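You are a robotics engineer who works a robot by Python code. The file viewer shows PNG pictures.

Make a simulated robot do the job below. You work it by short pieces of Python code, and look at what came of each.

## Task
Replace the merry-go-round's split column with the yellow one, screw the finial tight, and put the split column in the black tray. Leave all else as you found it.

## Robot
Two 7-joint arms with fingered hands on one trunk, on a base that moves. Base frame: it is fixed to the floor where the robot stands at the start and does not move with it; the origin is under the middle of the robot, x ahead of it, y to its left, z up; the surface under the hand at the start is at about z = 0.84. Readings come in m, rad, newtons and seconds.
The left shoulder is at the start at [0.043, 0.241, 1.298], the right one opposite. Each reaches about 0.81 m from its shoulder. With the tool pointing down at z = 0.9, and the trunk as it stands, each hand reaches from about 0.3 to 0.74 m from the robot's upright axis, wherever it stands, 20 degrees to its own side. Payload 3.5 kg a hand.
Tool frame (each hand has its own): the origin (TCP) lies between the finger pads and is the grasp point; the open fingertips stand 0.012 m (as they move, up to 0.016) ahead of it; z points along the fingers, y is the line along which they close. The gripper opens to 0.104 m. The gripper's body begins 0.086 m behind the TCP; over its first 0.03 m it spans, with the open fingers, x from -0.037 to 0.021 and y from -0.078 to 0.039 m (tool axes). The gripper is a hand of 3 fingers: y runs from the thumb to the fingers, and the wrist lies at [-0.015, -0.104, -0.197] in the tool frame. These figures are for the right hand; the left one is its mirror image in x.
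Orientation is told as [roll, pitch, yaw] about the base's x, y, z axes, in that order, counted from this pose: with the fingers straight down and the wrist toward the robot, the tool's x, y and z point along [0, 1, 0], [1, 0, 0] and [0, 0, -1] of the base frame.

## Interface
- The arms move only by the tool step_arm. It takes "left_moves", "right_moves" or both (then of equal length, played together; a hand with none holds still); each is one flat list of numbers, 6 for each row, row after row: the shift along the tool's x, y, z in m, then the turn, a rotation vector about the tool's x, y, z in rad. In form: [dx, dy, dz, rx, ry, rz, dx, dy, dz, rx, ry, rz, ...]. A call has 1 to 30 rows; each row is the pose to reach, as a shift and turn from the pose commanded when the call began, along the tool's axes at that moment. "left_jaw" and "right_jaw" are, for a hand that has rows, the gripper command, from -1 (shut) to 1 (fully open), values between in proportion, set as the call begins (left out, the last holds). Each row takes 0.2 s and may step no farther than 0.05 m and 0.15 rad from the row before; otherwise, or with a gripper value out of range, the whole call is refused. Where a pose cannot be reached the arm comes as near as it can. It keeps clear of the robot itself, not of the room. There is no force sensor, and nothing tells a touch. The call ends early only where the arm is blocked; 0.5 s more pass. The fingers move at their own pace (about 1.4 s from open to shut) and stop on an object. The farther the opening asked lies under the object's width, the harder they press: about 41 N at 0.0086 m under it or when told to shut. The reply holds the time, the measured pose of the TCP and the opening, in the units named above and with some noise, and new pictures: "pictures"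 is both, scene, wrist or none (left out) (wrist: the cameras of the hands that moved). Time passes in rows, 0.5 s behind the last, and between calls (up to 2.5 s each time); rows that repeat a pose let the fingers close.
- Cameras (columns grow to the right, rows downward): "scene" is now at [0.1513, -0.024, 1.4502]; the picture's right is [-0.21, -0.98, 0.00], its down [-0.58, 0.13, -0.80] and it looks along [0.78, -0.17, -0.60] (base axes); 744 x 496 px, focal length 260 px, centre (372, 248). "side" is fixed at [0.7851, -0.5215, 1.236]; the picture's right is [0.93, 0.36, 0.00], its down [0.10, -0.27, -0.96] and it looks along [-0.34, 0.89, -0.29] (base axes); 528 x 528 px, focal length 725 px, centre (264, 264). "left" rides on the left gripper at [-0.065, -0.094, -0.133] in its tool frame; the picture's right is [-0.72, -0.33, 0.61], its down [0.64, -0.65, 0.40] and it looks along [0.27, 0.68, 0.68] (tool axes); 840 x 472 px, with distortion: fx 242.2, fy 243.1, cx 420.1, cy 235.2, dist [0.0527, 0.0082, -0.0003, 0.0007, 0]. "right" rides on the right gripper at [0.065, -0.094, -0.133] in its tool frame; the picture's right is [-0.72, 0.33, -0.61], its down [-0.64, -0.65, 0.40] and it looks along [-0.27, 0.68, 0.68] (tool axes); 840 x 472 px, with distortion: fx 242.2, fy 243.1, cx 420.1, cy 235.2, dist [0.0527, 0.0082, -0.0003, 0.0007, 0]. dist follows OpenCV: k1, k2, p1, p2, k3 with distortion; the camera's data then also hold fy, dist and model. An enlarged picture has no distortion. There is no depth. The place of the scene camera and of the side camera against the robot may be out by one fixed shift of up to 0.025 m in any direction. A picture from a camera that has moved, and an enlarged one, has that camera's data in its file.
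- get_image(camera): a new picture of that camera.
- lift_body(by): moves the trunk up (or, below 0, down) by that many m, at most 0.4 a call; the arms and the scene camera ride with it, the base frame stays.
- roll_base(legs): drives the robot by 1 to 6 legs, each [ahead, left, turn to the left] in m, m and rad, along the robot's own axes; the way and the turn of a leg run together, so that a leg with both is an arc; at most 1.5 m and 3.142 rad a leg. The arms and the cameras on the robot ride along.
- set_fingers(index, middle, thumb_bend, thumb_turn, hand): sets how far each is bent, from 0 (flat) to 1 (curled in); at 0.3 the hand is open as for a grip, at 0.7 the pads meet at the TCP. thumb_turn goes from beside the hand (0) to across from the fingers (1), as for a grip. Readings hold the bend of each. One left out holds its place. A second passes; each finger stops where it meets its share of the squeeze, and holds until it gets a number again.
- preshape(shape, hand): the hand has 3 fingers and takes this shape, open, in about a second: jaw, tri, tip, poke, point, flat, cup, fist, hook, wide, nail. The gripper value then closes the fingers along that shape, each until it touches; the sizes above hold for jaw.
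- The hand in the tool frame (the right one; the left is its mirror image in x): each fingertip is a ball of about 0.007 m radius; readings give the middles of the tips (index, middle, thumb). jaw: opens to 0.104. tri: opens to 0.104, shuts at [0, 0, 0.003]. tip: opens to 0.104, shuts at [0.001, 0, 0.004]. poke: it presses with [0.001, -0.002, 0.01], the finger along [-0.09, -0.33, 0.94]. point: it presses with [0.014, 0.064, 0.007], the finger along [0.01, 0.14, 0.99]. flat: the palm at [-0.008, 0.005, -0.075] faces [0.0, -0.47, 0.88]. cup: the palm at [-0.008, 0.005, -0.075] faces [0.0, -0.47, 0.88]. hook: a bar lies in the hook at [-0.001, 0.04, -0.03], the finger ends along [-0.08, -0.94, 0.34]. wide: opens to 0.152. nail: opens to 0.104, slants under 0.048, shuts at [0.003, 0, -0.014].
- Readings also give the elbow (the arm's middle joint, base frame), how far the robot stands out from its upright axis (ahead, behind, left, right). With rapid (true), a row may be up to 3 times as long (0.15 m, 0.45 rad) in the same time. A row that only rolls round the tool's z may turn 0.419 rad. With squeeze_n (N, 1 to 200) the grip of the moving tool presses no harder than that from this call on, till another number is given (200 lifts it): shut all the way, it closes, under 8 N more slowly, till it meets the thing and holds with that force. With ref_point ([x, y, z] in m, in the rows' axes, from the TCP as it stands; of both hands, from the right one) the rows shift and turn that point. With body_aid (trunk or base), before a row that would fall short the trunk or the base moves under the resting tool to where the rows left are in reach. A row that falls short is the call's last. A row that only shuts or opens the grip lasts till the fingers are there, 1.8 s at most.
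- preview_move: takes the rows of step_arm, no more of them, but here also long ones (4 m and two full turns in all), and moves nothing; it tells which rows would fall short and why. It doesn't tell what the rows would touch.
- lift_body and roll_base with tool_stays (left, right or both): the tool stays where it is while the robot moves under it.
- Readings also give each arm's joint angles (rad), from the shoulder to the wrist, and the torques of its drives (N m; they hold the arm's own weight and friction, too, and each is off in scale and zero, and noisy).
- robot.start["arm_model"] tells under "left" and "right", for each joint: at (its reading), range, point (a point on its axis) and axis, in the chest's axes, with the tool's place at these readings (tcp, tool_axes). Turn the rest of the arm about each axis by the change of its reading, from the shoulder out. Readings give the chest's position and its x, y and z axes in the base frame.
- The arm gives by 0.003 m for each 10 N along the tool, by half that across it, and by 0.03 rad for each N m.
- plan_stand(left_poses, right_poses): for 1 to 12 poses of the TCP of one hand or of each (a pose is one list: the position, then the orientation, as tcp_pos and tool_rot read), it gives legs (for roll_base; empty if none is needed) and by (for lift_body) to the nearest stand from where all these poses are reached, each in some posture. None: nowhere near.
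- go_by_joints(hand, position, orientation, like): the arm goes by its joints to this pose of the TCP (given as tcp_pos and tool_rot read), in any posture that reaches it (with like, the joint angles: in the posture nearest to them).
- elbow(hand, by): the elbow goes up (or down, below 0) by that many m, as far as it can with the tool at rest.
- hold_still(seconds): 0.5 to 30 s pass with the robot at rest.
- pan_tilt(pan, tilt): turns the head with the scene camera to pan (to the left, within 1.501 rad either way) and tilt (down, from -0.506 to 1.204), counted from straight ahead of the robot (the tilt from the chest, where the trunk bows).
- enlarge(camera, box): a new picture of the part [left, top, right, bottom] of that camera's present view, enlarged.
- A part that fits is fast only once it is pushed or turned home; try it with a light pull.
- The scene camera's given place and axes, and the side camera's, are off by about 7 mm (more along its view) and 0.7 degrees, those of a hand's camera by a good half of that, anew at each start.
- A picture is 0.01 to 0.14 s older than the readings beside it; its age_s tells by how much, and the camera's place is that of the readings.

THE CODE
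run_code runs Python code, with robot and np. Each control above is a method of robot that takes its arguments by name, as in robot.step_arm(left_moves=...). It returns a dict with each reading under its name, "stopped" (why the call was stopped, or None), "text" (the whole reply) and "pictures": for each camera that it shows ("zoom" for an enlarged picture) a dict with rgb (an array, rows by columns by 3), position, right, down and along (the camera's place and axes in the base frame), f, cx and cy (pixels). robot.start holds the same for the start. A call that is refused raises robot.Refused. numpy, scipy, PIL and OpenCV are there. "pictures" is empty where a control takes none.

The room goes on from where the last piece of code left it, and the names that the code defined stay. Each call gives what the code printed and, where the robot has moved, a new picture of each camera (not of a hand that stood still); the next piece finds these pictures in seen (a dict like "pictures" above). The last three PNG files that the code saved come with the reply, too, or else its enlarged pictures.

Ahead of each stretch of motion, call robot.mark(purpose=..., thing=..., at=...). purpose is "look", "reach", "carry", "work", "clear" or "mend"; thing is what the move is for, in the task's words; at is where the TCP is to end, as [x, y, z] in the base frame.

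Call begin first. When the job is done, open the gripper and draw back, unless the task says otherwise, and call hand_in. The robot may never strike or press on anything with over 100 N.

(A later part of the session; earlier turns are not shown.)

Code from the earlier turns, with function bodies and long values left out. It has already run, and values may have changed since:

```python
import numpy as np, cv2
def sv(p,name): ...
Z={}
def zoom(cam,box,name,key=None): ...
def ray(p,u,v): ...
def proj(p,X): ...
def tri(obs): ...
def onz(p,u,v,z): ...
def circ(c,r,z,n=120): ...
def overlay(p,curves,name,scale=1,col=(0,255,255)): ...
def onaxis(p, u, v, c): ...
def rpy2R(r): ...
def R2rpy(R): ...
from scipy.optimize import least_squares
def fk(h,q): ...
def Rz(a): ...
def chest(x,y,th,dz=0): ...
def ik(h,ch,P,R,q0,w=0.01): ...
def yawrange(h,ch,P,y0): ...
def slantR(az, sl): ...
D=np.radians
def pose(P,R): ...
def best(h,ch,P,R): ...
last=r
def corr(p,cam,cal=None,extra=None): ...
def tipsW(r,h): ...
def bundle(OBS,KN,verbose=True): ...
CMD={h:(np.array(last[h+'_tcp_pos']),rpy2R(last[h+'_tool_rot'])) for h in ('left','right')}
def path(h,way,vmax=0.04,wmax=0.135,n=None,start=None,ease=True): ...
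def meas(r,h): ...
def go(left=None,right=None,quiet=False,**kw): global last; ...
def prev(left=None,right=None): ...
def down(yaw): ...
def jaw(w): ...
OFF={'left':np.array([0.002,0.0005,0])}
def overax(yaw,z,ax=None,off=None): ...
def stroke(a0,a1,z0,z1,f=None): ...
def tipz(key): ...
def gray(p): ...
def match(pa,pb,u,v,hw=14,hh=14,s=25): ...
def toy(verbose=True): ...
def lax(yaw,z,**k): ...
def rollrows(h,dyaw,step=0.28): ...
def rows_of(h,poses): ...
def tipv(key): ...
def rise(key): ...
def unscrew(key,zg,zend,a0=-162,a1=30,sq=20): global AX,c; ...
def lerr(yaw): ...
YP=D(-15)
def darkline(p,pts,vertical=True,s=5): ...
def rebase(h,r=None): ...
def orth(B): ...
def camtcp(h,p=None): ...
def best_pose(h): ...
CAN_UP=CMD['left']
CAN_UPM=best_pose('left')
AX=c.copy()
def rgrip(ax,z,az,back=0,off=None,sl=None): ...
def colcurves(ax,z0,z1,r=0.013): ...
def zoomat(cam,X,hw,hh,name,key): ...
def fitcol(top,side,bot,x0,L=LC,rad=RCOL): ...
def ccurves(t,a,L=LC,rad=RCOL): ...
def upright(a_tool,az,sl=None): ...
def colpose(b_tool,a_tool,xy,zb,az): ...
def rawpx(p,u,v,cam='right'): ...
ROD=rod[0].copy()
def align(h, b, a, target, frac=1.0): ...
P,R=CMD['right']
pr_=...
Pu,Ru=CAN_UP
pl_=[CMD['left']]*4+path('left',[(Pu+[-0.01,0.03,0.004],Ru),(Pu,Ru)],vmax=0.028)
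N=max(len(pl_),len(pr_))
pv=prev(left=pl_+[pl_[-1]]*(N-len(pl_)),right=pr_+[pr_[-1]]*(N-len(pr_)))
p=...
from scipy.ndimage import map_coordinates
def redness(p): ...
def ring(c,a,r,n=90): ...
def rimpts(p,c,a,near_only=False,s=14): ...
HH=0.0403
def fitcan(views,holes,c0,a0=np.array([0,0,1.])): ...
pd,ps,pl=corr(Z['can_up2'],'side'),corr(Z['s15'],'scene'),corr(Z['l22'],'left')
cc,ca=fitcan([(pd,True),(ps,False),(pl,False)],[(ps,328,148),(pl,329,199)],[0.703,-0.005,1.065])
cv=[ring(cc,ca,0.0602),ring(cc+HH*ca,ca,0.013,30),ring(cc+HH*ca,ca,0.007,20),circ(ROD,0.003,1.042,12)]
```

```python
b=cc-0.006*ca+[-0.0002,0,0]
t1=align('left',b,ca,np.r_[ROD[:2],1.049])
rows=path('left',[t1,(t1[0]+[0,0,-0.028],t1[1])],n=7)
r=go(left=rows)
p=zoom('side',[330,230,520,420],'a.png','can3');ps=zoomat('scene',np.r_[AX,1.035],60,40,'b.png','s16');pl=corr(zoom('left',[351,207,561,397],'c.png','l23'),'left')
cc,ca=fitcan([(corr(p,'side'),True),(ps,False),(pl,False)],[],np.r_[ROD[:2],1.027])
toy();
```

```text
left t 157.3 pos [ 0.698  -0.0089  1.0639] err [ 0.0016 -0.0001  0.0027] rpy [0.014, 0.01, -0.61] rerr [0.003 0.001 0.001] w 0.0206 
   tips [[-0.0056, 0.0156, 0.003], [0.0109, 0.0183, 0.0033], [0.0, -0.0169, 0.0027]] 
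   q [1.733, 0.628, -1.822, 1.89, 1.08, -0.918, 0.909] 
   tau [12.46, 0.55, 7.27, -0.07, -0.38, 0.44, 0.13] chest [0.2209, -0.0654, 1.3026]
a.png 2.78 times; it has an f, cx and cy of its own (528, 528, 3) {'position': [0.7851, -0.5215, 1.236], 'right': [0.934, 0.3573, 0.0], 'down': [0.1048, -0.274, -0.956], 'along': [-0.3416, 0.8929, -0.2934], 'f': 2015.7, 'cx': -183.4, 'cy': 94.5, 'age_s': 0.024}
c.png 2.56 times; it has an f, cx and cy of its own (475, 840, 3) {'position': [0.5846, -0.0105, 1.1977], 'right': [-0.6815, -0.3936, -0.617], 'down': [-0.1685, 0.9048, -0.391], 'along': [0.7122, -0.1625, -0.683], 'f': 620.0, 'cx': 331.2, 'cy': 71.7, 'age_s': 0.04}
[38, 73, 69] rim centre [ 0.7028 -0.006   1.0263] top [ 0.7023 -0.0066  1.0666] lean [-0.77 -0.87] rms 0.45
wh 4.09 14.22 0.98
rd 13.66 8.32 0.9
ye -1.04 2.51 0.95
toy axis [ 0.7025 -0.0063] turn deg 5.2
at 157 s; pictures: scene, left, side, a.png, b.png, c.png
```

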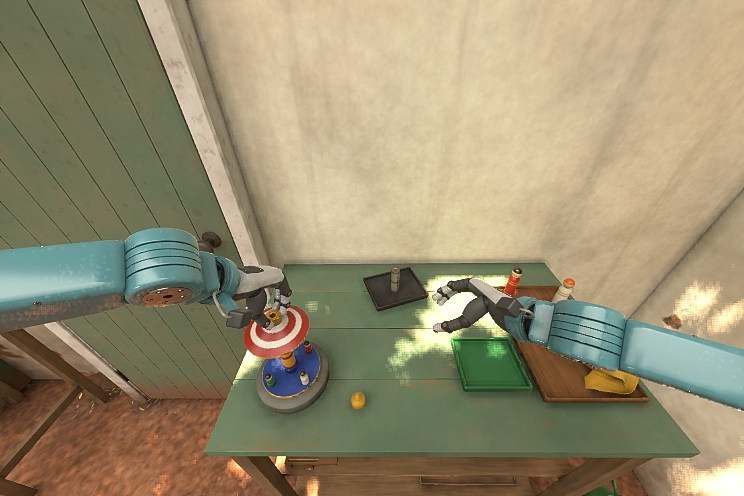

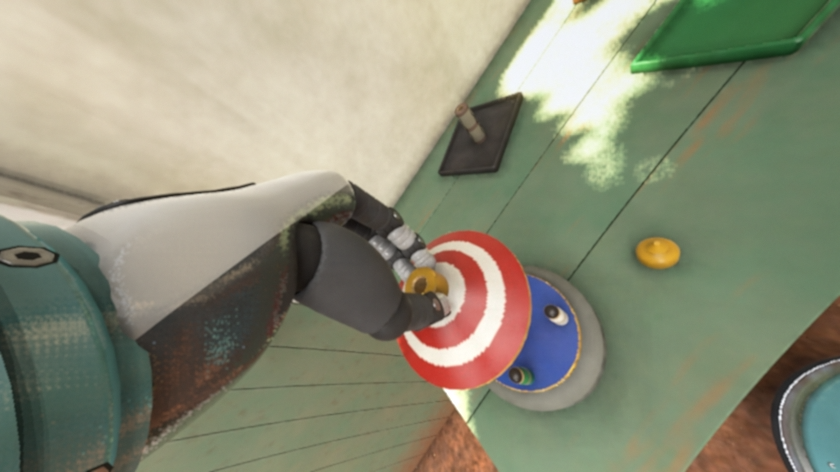

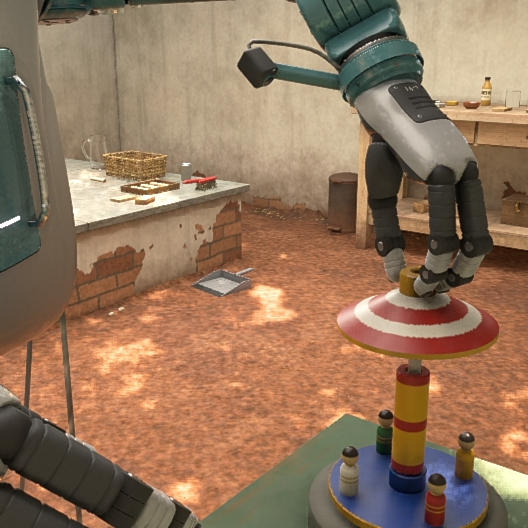

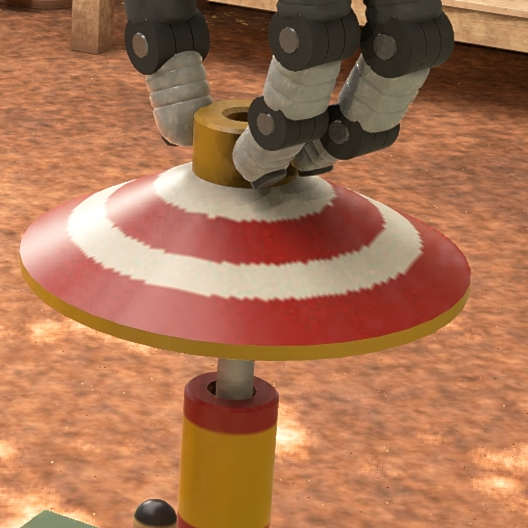

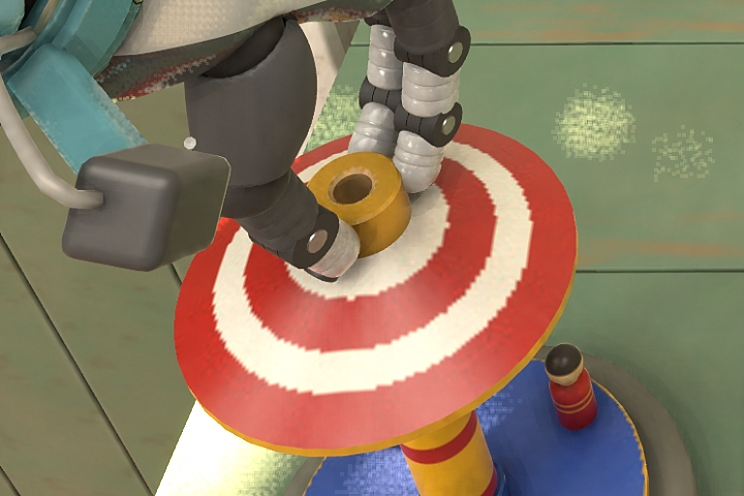

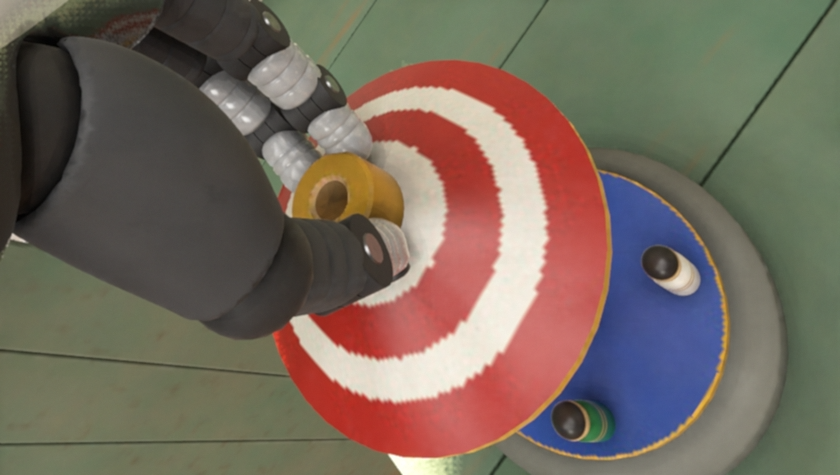

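```python
t1=align('left',cc,ca,np.r_[ROD[:2],0.9890],frac=0.7)
r=go(left=path('left',[t1],n=6))
p=zoom('side',[365,245,475,355],'a.png','can4')
print(np.array(match(Z['rod1'],Z['can4'],200,440,40,20,s=30))-[200,440,0])
p=zoom('side',[300,250,528,528],'b.png','d15')
toy();
```

```text
left t 158.8 pos [ 0.6989 -0.0099  1.0273] err [ 0.0027 -0.0013  0.0033] rpy [0.002, 0.007, -0.611] rerr [ 0.002 -0.004 -0.   ] w 0.0204 
   tips [[-0.0056, 0.0156, 0.003], [0.0109, 0.0183, 0.0033], [0.0, -0.0169, 0.0027]] 
   q [1.663, 0.62, -1.859, 1.862, 0.986, -0.859, 0.949] 
   tau [10.82, -0.63, 6.11, 0.13, -0.19, 0.5, 0.09] chest [0.2208, -0.0645, 1.3035]
a.png 4.80 times; it has an f, cx and cy of its own (528, 528, 3) {'position': [0.7851, -0.5215, 1.236], 'right': [0.934, 0.3573, 0.0], 'down': [0.1048, -0.274, -0.956], 'along': [-0.3416, 0.8929, -0.2934], 'f': 3481.6, 'cx': -484.8, 'cy': 91.2, 'age_s': 0.03}
[-6.67386141 -0.10648005  0.78974742]
b.png 1.90 times; it has an f, cx and cy of its own (528, 528, 3) {'position': [0.7851, -0.5215, 1.236], 'right': [0.934, 0.3573, 0.0], 'down': [0.1048, -0.274, -0.956], 'along': [-0.3416, 0.8929, -0.2934], 'f': 1377.6, 'cx': 26.6, 'cy': 26.6, 'age_s': 0.03}
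wh 4.08 14.22 0.98
rd 13.68 8.37 0.94
ye -1.2 2.49 0.95
toy axis [ 0.7024 -0.0063] turn deg 5.2
at 159 s; pictures: scene, left, side, a.png, b.png
```

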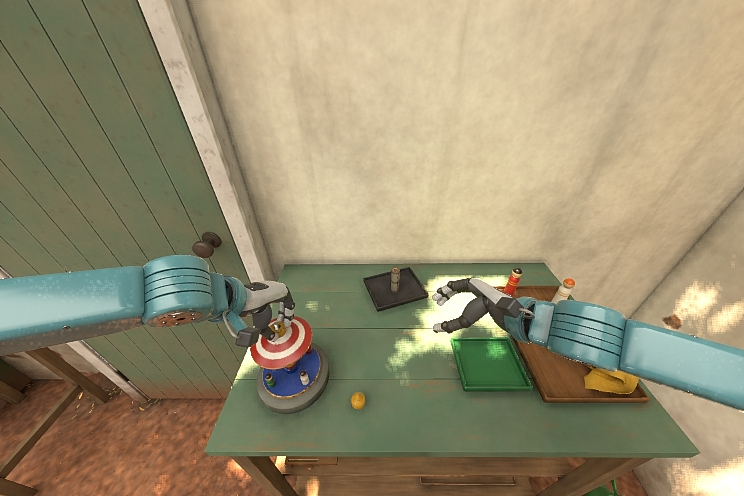

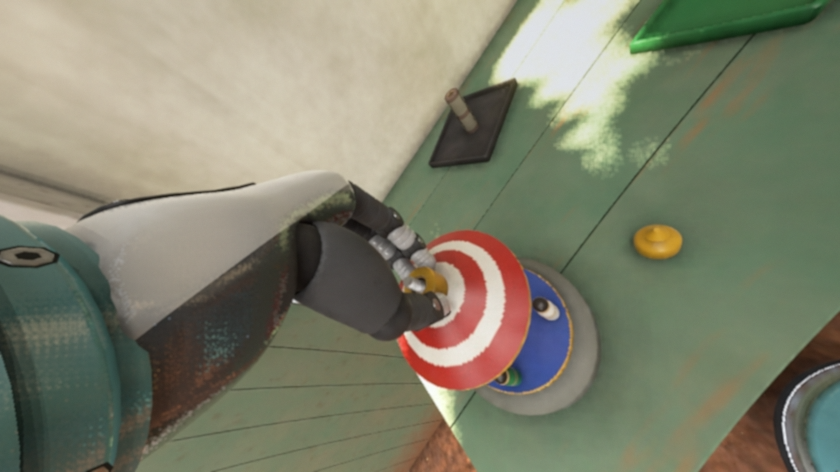

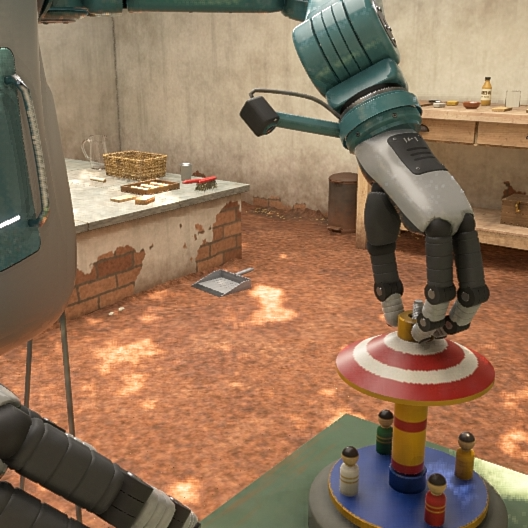

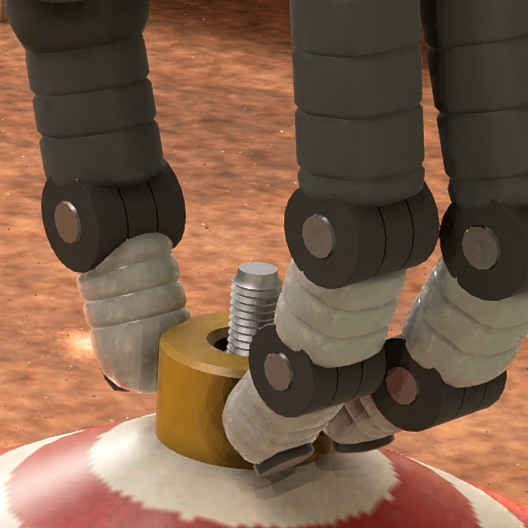

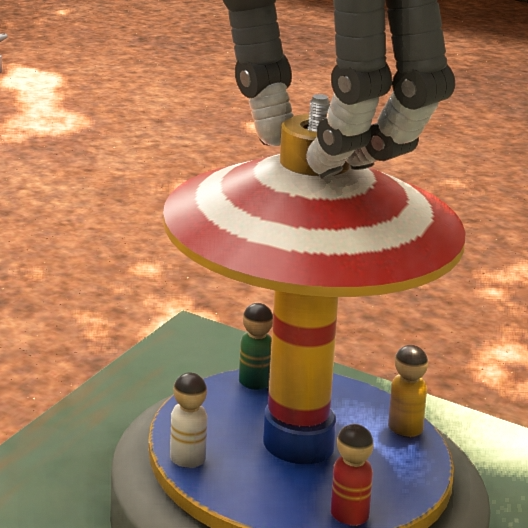

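```python
ps=zoomat('scene',[0.605,-0.138,0.86],24,16,'a.png','s_f');pl=zoomat('left',[0.605,-0.138,0.86],50,30,'b.png','l_f')
print(onz(corr(Z['l9'],'left'),239,199,0.877))
```

```text
[ 0.60790772 -0.13496091  0.877     ]
at 159 s; pictures: a.png, b.png
```

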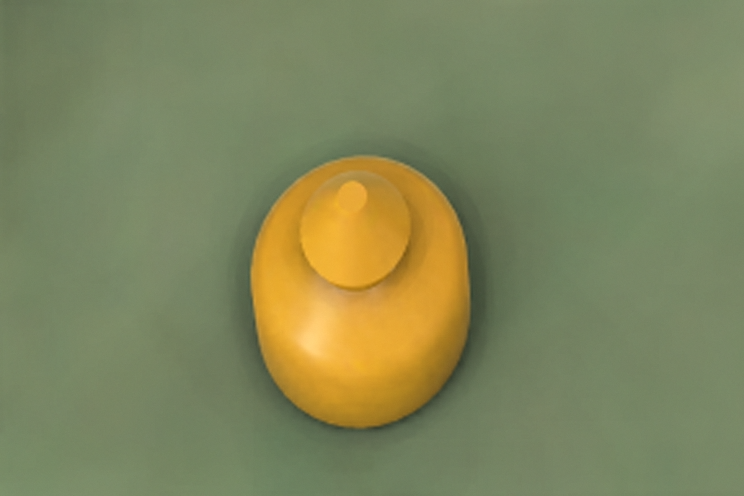

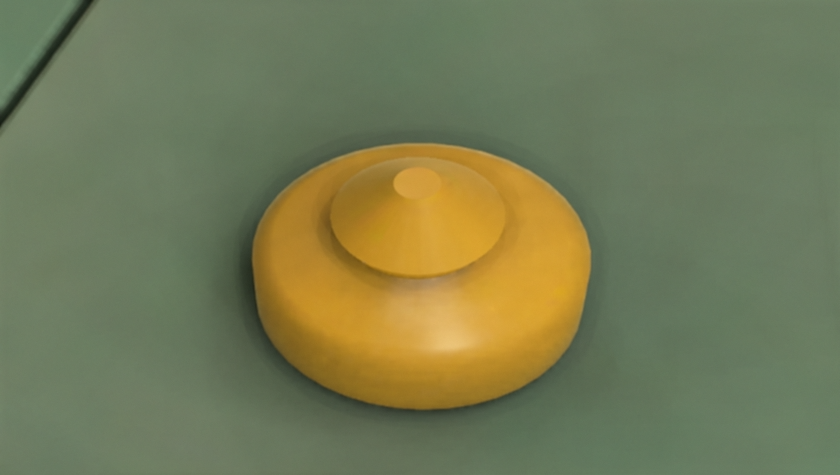

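```python
FT,e=tri([(ps,351,196),(pl,417,183),(corr(Z['l9'],'left'),239,199)]);print(FT,e)
robot.mark(purpose='clear',thing='canopy',at=[0.70,-0.01,1.075])
r=go(left=[CMD['left']],left_jaw=jaw(0.050),quiet=True)
CMD['left']=(best_pose('left')[0],meas(last,'left')[1]);P,R=CMD['left']
OFF['left']=np.array([0.0018,0.0,0])
Pf,Rf=overax(YP,0.873,ax=FT[:2])
way=[(P+[0,0,0.025],R),(P+[-0.004,-0.005,0.048],R),([0.645,-0.085,1.07],down(D(-26))),(Pf+[0.008,0.008,0.125],down(D(-18))),(Pf+[0,0,0.04],Rf),(Pf,Rf)]
pa=path('left',way,vmax=0.034);print(len(pa));pv=prev(left=pa)
if 'every row' in pv['text']:
    robot.mark(purpose='reach',thing='finial',at=[float(FT[0]),float(FT[1]),0.854])
    r=go(left=pa);print(best_pose('left')[0],CMD['left'][0])
    p=zoom('left',[371,237,491,327],'b.png','l24');print(proj(corr(p,'left'),FT))
    p=zoom('side',[365,245,475,355],'a.png','rod2')
    print(np.array(match(Z['rod1'],Z['rod2'],250,440,70,25,s=30))-[250,440,0])
```

```text
[ 0.60632814 -0.1355366   0.87867754] [array([ 0.0005, -0.0008,  0.0003]), array([-0.0006,  0.0007, -0.0004]), array([0.0001, 0.0001, 0.0001])]
12
every row is in reach
left fingertips at the last pose, as now bent (base frame): [[0.634, -0.153, 0.869], [0.638, -0.137, 0.869], [0.572, -0.13, 0.87]]
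left t 163.0 pos [ 0.606  -0.1398  0.8731] err [ 0.0001 -0.0025  0.0001] rpy [0.0, 0.003, -0.261] rerr [0.001 0.003 0.001] w 0.0485 
   tips [[-0.0061, 0.0322, 0.0036], [0.0112, 0.032, 0.004], [0.0, -0.0326, 0.0033]] 
   q [1.309, 0.066, -2.007, 1.639, 0.494, -1.216, 1.785] 
   tau [11.4, -1.17, 5.66, 1.08, -0.67, -0.05, 0.12] chest [0.2216, -0.0664, 1.3008]
[ 0.60656509 -0.13939858  0.87342722] [ 0.60586227 -0.13727526  0.873     ]
b.png 5.33 times; it has an f, cx and cy of its own (475, 840, 3) {'position': [0.5002, -0.1782, 1.0065], 'right': [-0.5029, -0.6096, -0.6128], 'down': [-0.4668, 0.7883, -0.401], 'along': [0.7275, 0.0845, -0.6809], 'f': 1290.5, 'cx': 362.7, 'cy': -9.5, 'age_s': 0.046}
[[356.43472326 268.78325342]]
a.png 4.80 times; it has an f, cx and cy of its own (528, 528, 3) {'position': [0.7851, -0.5215, 1.236], 'right': [0.934, 0.3573, 0.0], 'down': [0.1048, -0.274, -0.956], 'along': [-0.3416, 0.8929, -0.2934], 'f': 3481.6, 'cx': -484.8, 'cy': 91.2, 'age_s': 0.03}
[-5.0711689   0.14527179  0.98680139]
at 163 s; pictures: scene, left, side, b.png, a.png
```

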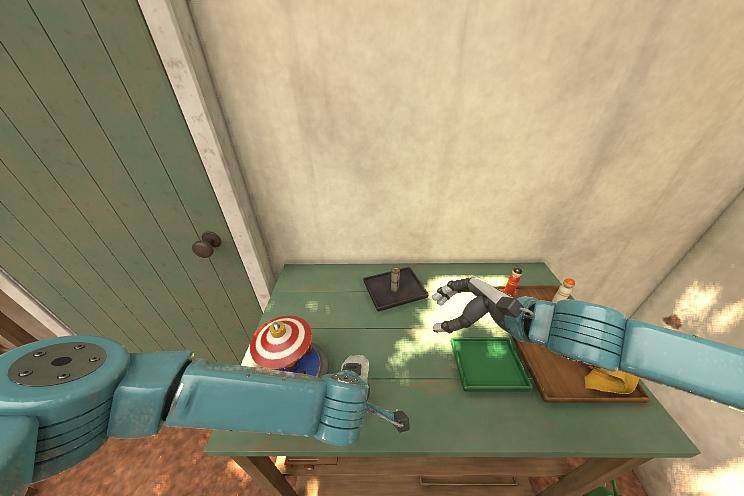

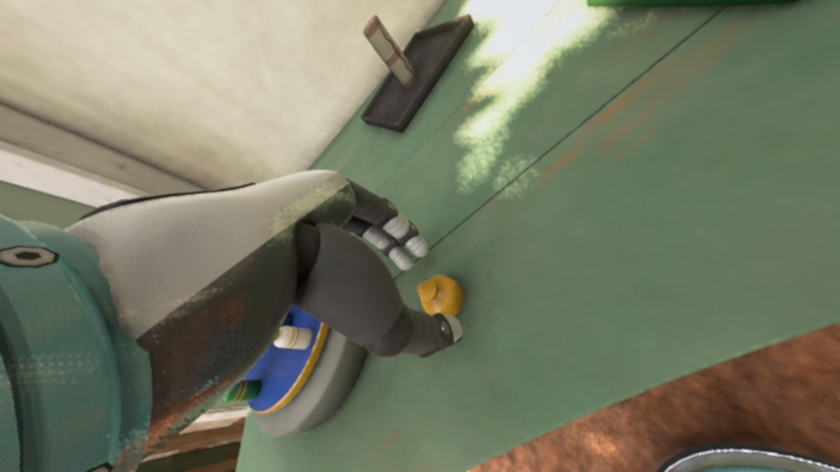

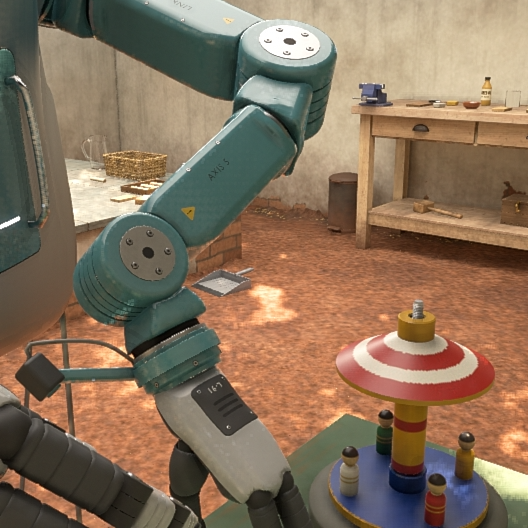

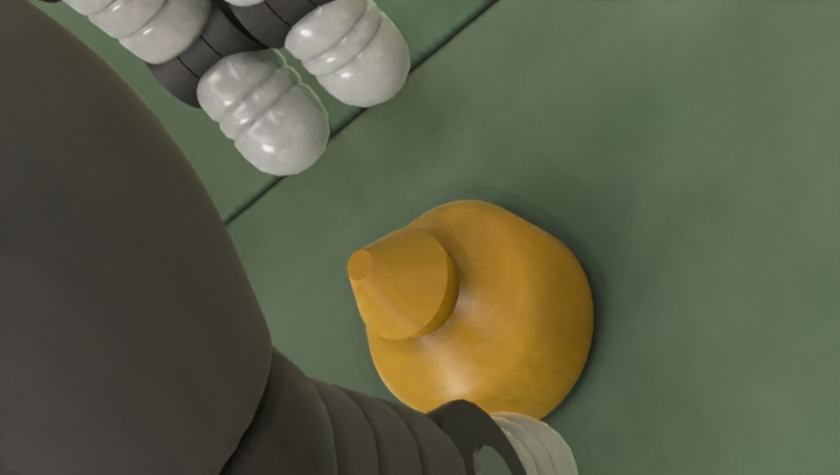

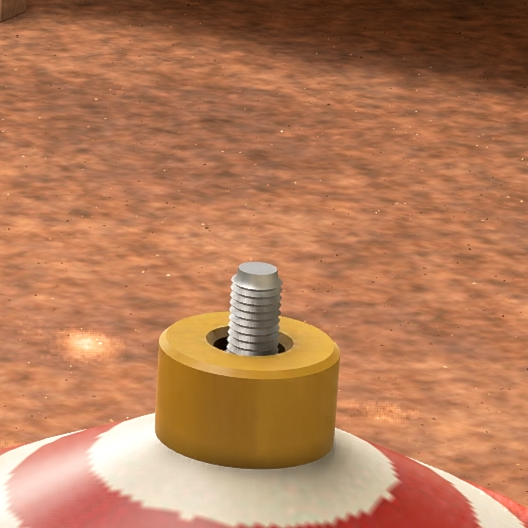

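```python
CMD['left']=(best_pose('left')[0],meas(last,'left')[1])
Pf,Rf=overax(YP,0.8550,ax=FT[:2]+[0.0003,-0.0003])
r=go(left=path('left',[(Pf,Rf)],n=3),left_jaw=jaw(0.040));print(best_pose('left')[0],CMD['left'][0])
p=zoom('left',[371,237,491,327],'a.png','l25')
r=go(left=[CMD['left']],left_jaw=-1,squeeze_n=18)
p=zoom('left',[371,237,491,327],'b.png','l26')
```

```text
left t 163.9 pos [ 0.6038 -0.1382  0.8538] err [-0.0024 -0.0006 -0.0012] rpy [-0.002, 0.001, -0.261] rerr [-0.002  0.001  0.001] w 0.0399 
   tips [[-0.0062, 0.0272, 0.0038], [0.0112, 0.0268, 0.004], [0.0007, -0.0266, 0.0025]] 
   q [1.279, 0.058, -2.039, 1.599, 0.459, -1.183, 1.806] 
   tau [11.58, -1.11, 5.77, 1.42, -0.58, -0.19, 0.17] chest [0.2217, -0.0665, 1.3003]
[ 0.60395933 -0.13753382  0.85330543] [ 0.60616227 -0.13757526  0.855     ]
a.png 5.33 times; it has an f, cx and cy of its own (475, 840, 3) {'position': [0.4974, -0.1757, 0.9861], 'right': [-0.5038, -0.6108, -0.6109], 'down': [-0.4662, 0.7876, -0.403], 'along': [0.7272, 0.0817, -0.6815], 'f': 1290.5, 'cx': 362.7, 'cy': -9.5, 'age_s': 0.033}
left t 165.5 pos [ 0.6042 -0.1379  0.854 ] err [-0.002  -0.0003 -0.001 ] rpy [-0.002, 0.001, -0.261] rerr [-0.002  0.001  0.001] w 0.0214 
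   tips [[-0.0065, 0.0154, 0.0045], [0.012, 0.0182, 0.0047], [-0.0002, -0.0178, 0.0022]] 
   q [1.279, 0.058, -2.039, 1.599, 0.459, -1.185, 1.806] 
   tau [11.76, -1.42, 5.79, 1.27, -0.52, -0.11, 0.11] chest [0.2217, -0.0665, 1.3003]
b.png 5.33 times; it has an f, cx and cy of its own (475, 840, 3) {'position': [0.4977, -0.1755, 0.9863], 'right': [-0.503, -0.611, -0.6113], 'down': [-0.4663, 0.7874, -0.4033], 'along': [0.7277, 0.0822, -0.6809], 'f': 1290.5, 'cx': 362.7, 'cy': -9.5, 'age_s': 0.039}
at 166 s; pictures: scene, left, side, a.png, b.png
```

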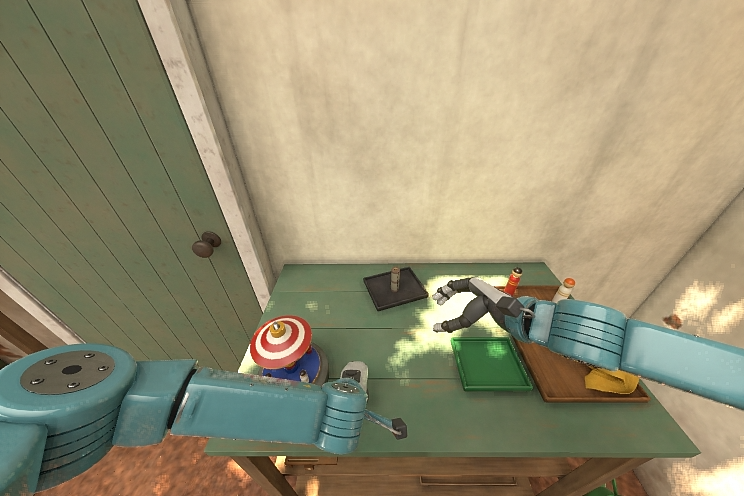

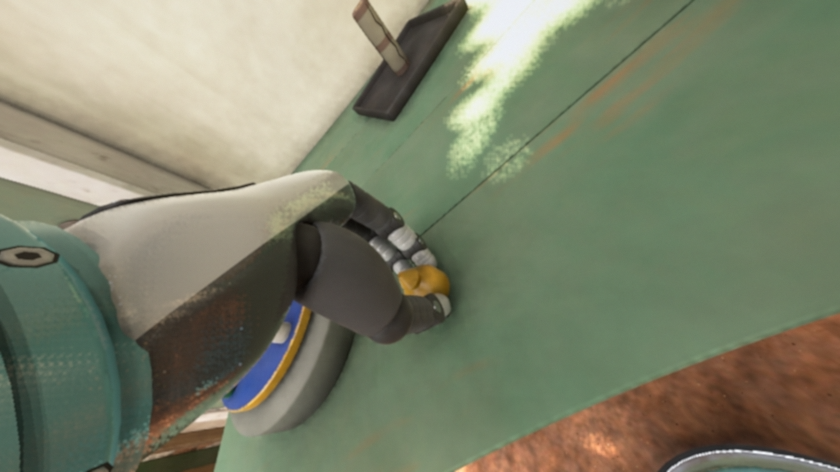

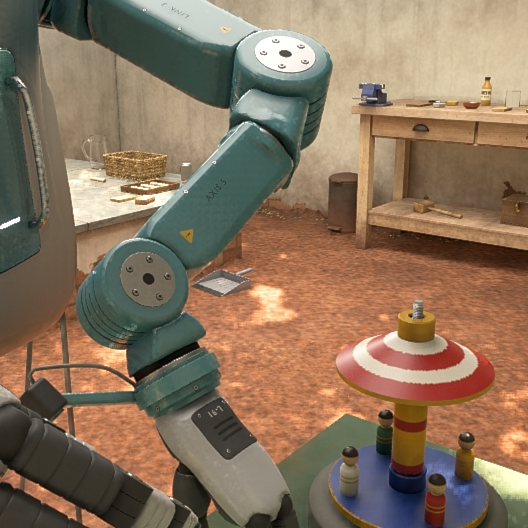

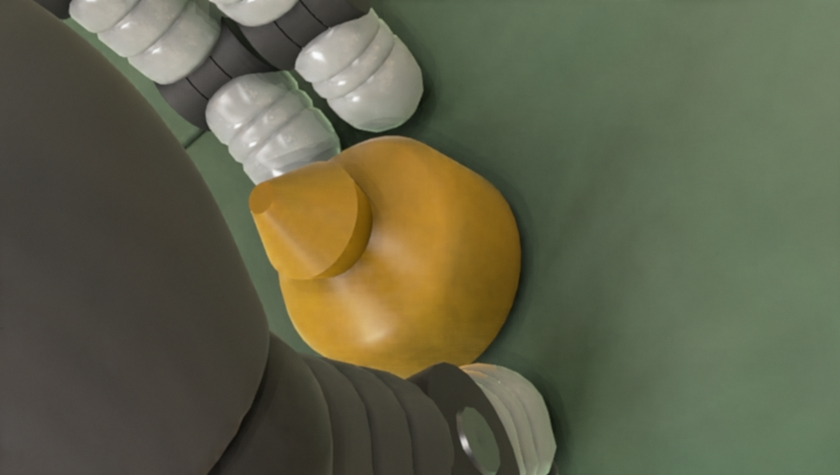

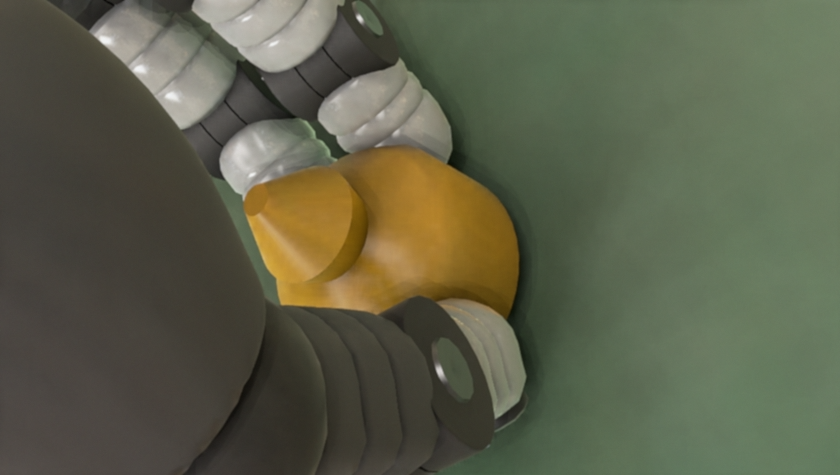

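```python
robot.mark(purpose='carry',thing='finial',at=[0.702,-0.007,1.049])
CMD['left']=(best_pose('left')[0],meas(last,'left')[1]);P,R=CMD['left']
AX=ROD[:2].copy();A1=60
Pt,Rt=overax(D(A1),1.066)
way=[(P+[0,0,0.04],R),(P+[0.004,0.004,0.14],down(D(-5))),([0.645,-0.085,1.075],down(D(22))),(Pt+[-0.006,-0.008,0.02],down(D(52))),(Pt,Rt)]
pa=path('left',way,vmax=0.034,wmax=0.12);print(len(pa));pv=prev(left=pa)
if 'every row' in pv['text']:
    r=go(left=pa);print(best_pose('left')[0],CMD['left'][0])
    p=zoom('side',[365,225,475,335],'a.png','f1')
    p=zoomat('scene',np.r_[AX,1.06],33,22,'b.png','s17')
    p=zoom('left',[371,237,491,327],'c.png','l27')
```

```text
15
every row is in reach
left fingertips at the last pose, as now bent (base frame): [[0.716, 0.003, 1.063], [0.702, 0.015, 1.063], [0.695, -0.022, 1.065]]
left t 168.9 pos [ 0.7047 -0.007   1.0667] err [0.0008 0.0001 0.0007] rpy [-0.002, -0.001, 1.044] rerr [-0.    -0.002 -0.003] w 0.0208 
   tips [[-0.0056, 0.0147, 0.0022], [0.0114, 0.0166, 0.0037], [-0.0002, -0.0178, 0.0022]] 
   q [1.705, 0.148, -1.784, 1.48, 1.227, -1.861, 2.395] 
   tau [13.79, 1.26, 6.1, -0.31, -0.46, -0.45, 0.03] chest [0.2216, -0.0667, 1.3007]
[ 0.70597786 -0.0076229   1.06675936] [ 0.70386934 -0.00714004  1.066     ]
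a.png 4.80 times; it has an f, cx and cy of its own (528, 528, 3) {'position': [0.7851, -0.5215, 1.236], 'right': [0.934, 0.3573, 0.0], 'down': [0.1048, -0.274, -0.956], 'along': [-0.3416, 0.8929, -0.2934], 'f': 3481.6, 'cx': -484.8, 'cy': 187.2, 'age_s': 0.037}
c.png 5.33 times; it has an f, cx and cy of its own (475, 840, 3) {'position': [0.7157, -0.1214, 1.1995], 'right': [0.46, -0.6436, -0.6118], 'down': [-0.8807, -0.2434, -0.4062], 'along': [0.1125, 0.7256, -0.6788], 'f': 1290.5, 'cx': 362.7, 'cy': -9.5, 'age_s': 0.02}
at 169 s; pictures: scene, left, side, a.png, b.png, c.png
```

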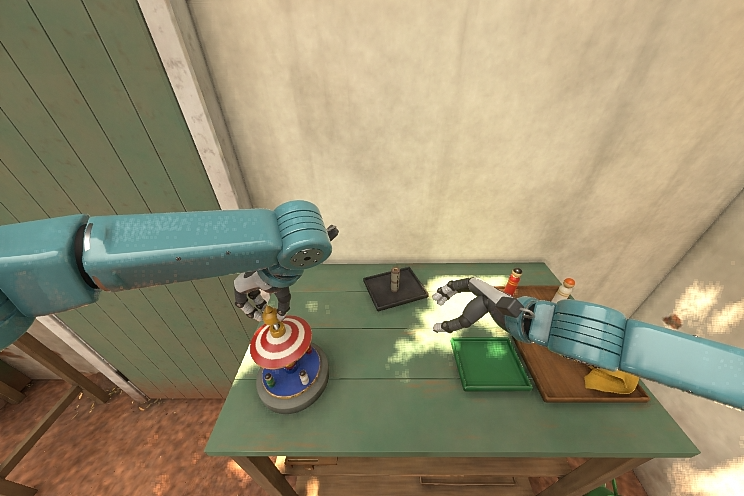

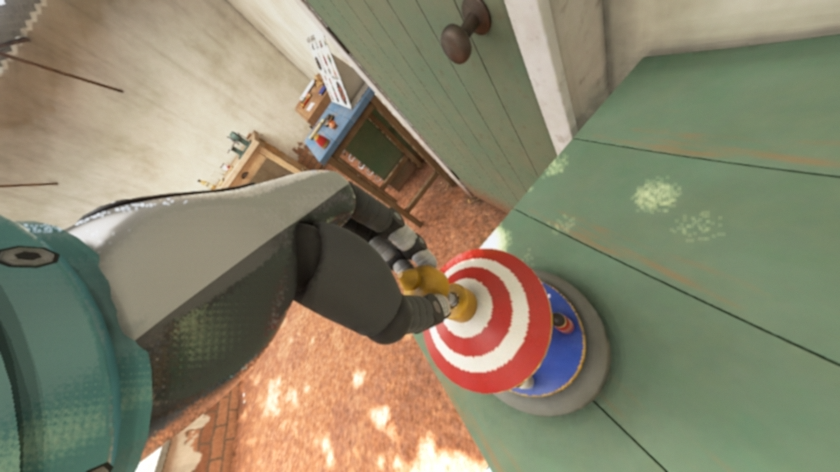

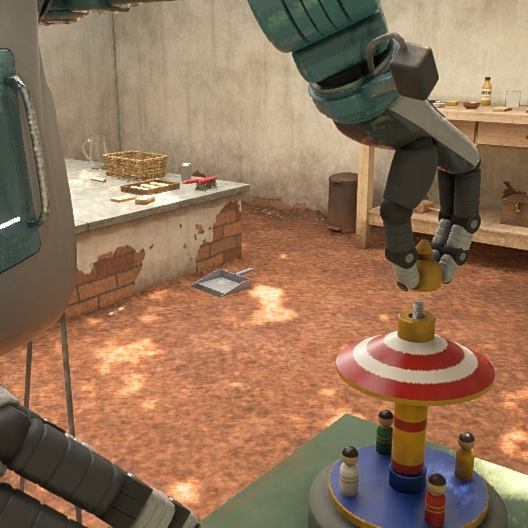

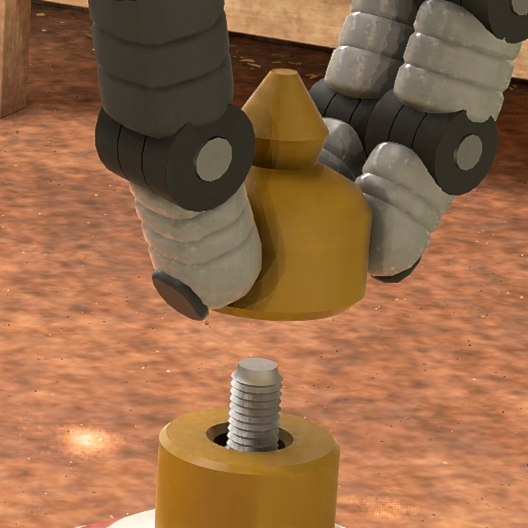

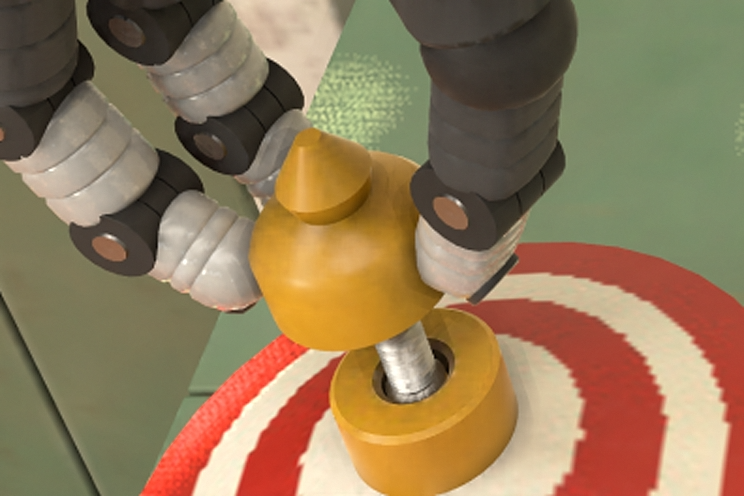

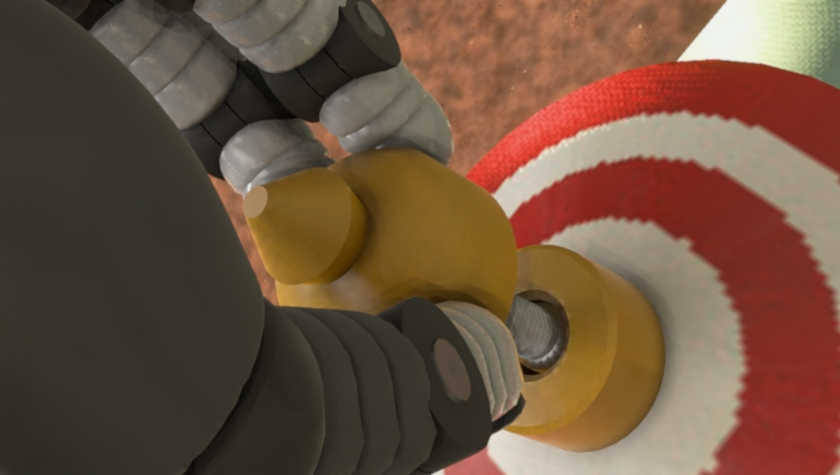

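```python
pd,ps,pl=corr(Z['f1'],'side'),corr(Z['s17'],'scene'),corr(Z['l27'],'left')
print(tri([(pd,284,72),(ps,307,137),(pl,255,201)]))
t,a=fitcol([(pd,284,72),(ps,307,137),(pl,255,201)],[(pd,371,232),(pd,366,288),(ps,253,266),(ps,279,326),(pl,470,180)],[(pd,290,313),(ps,340,351),(ps,300,344),(ps,400,333),(pl,517,255),(pl,500,207)],[0.703,-0.006,1.09],L=0.0348,rad=0.0153)
cv=ccurves(t,a,0.0348,0.015)[1:]+[t[None],circ(ROD,0.003,1.042,12),circ(ROD,0.015,(t-0.0348*a)[2],16)]
overlay(pd,cv,'a.png');overlay(ps,cv,'b.png');overlay(pl,cv,'c.png')
print('hub as scene sees it',onz(ps,414,371,1.0305),' side',onaxis(pd,249,437,ROD[:2]))
```

```text
(array([ 0.70412893, -0.00322106,  1.08911423]), [array([ 0.0008,  0.    , -0.0004]), array([ 0.0002, -0.0001,  0.0002]), array([-0.0011,  0.0001,  0.0002])])
top [ 0.704  -0.0032  1.0893] bottom [ 0.7035 -0.005   1.0546] lean deg (x,y) [0.82 2.98] res [ 0.2  0.2  0.7 -0.   0.4  0.1 -0.4 -0.8 -0.9 -0.8 -0.7 -0.1  0.4  0.9
 -0.9  0.2  0.4 -0.1  0.5  0.7]
hub as scene sees it [ 0.70203491 -0.00621556  1.0305    ]  side (np.float64(0.00019156091257312047), np.float64(1.03039198166744))
at 169 s; pictures: a.png, b.png, c.png
```

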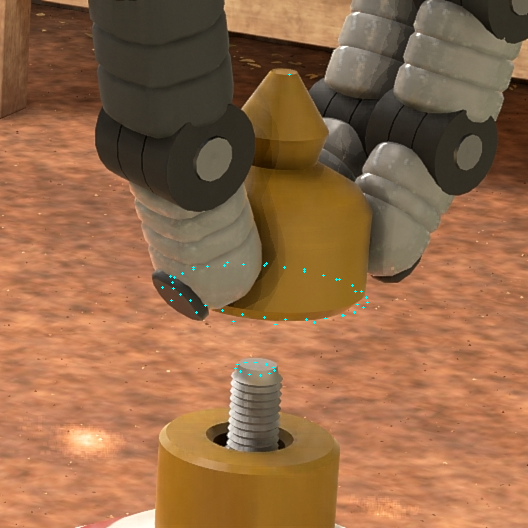

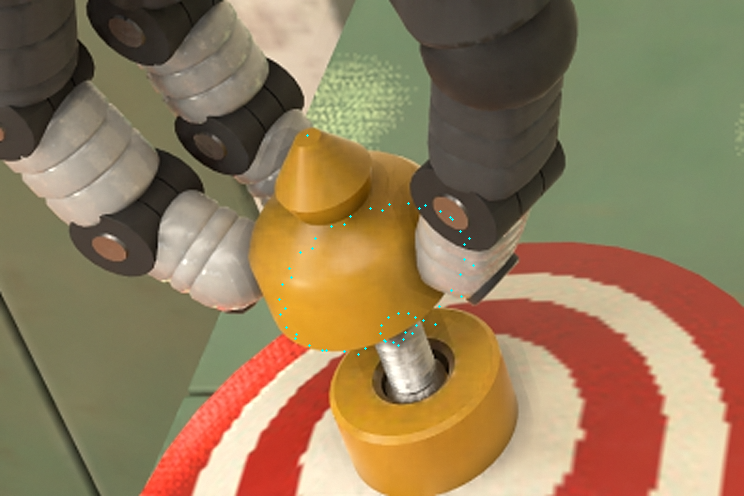

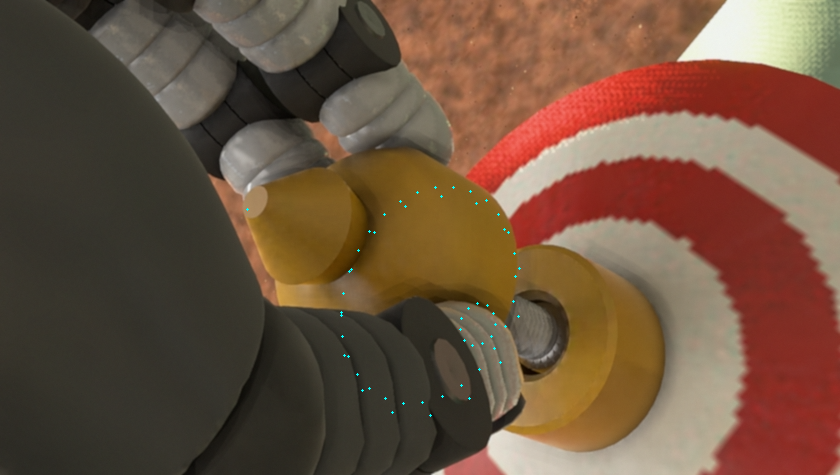

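```python
a=np.array([0.004,0.042,1.]);a/=np.linalg.norm(a)
b=np.array([0.7034,-0.0047,1.0542])
t1=align('left',b,a,np.r_[ROD[:2],1.0445])
r=go(left=path('left',[t1],n=3));print(best_pose('left')[0],CMD['left'][0])
p=zoom('side',[365,235,475,345],'a.png','f2')
p=zoomat('scene',np.r_[AX,1.055],33,22,'b.png','s18')
cv=[circ(ROD,0.015,1.0452,40),circ(ROD,0.002,1.080,10),circ(ROD,0.0075,1.0705,20)]
overlay(corr(Z['f2'],'side'),cv,'a.png');overlay(p,cv,'b.png')
```

```text
left t 170.0 pos [ 0.7039 -0.0096  1.0569] err [ 0.0012 -0.0004  0.0007] rpy [0.016, -0.035, 1.045] rerr [-0.004  0.    -0.002] w 0.0208 
   tips [[-0.0056, 0.0147, 0.0022], [0.0114, 0.0166, 0.0037], [-0.0002, -0.0178, 0.0022]] 
   q [1.686, 0.108, -1.806, 1.447, 1.213, -1.874, 2.398] 
   tau [14.28, 0.89, 5.52, -0.44, -0.44, -0.45, 0.13] chest [0.2216, -0.0665, 1.3007]
[ 0.70443454 -0.00972048  1.05682516] [ 0.70272987 -0.00920475  1.05617649]
a.png 4.80 times; it has an f, cx and cy of its own (528, 528, 3) {'position': [0.7851, -0.5215, 1.236], 'right': [0.934, 0.3573, 0.0], 'down': [0.1048, -0.274, -0.956], 'along': [-0.3416, 0.8929, -0.2934], 'f': 3481.6, 'cx': -484.8, 'cy': 139.2, 'age_s': 0.025}
at 170 s; pictures: scene, left, side, a.png, b.png
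```

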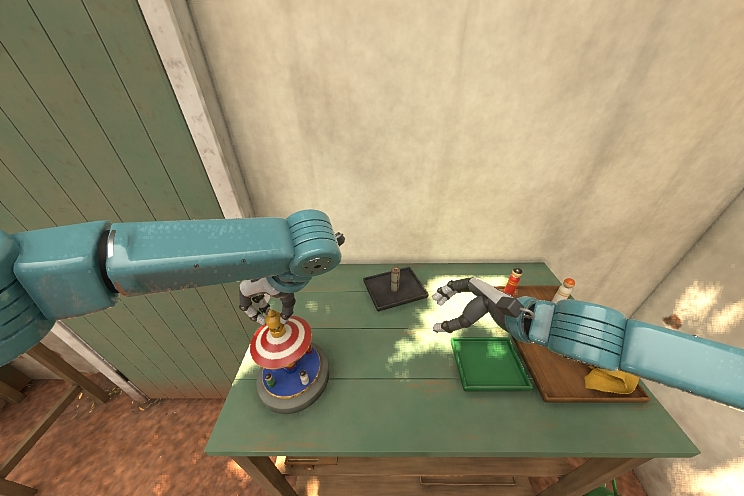

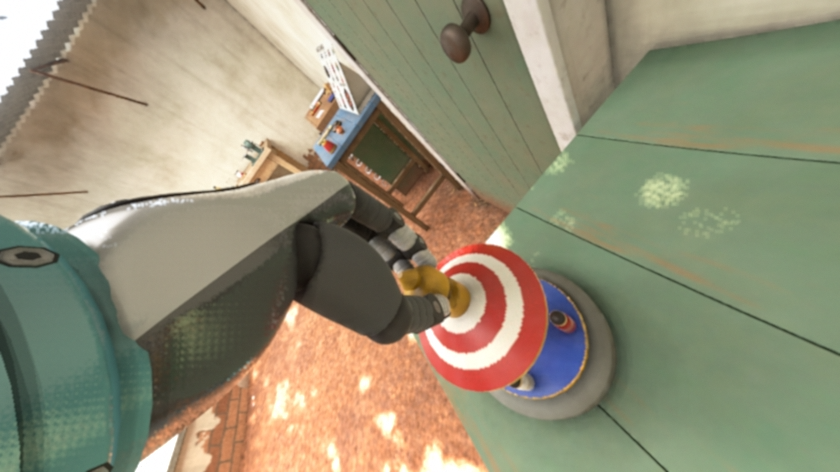

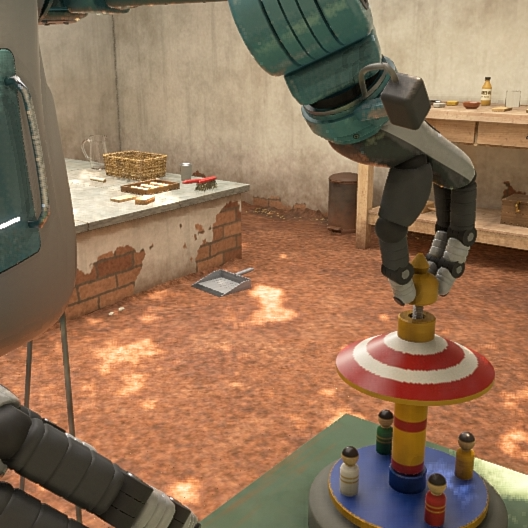

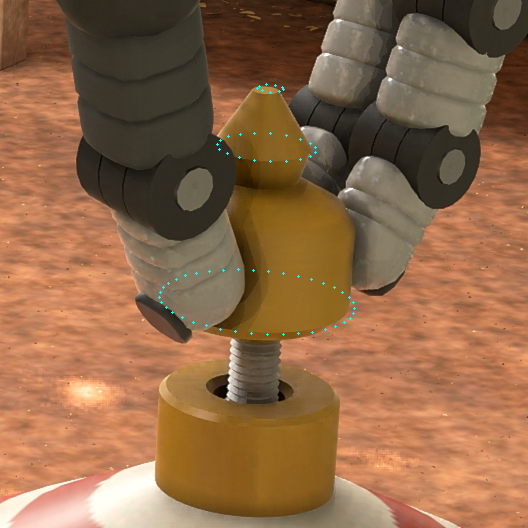

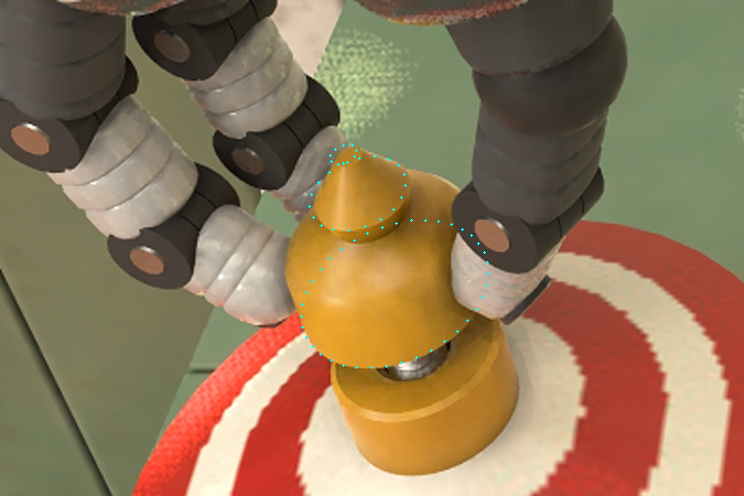

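```python
P,R=CMD['left']
r=go(left=path('left',[(P+[0.0003,0.0002,-0.009],R)],n=3));print(best_pose('left')[0],CMD['left'][0])
tipz('v0');toy();
```

```text
left t 170.9 pos [ 0.7051 -0.0095  1.048 ] err [ 0.0021 -0.0005  0.0008] rpy [0.012, -0.037, 1.045] rerr [-0.004 -0.004 -0.002] w 0.0208 
   tips [[-0.0056, 0.0147, 0.0022], [0.0111, 0.018, 0.0038], [-0.0002, -0.0178, 0.0022]] 
   q [1.67, 0.108, -1.813, 1.445, 1.197, -1.864, 2.405] 
   tau [12.4, -0.04, 5.4, -0.07, 0.36, -0.34, -0.05] chest [0.2221, -0.0664, 1.3007]
[ 0.70464677 -0.00952502  1.0477987 ] [ 0.70302987 -0.00900475  1.04717649]
v0.png 4.80 times; it has an f, cx and cy of its own (528, 528, 3) {'position': [0.7851, -0.5215, 1.236], 'right': [0.934, 0.3573, 0.0], 'down': [0.1048, -0.274, -0.956], 'along': [-0.3416, 0.8929, -0.2934], 'f': 3481.6, 'cx': -484.8, 'cy': 91.2, 'age_s': 0.028}
wh 4.08 14.19 0.98
rd 13.66 8.37 0.94
ye -1.18 2.49 0.95
toy axis [ 0.7024 -0.0063] turn deg 5.2
at 171 s; pictures: scene, left, side, v0.png
```

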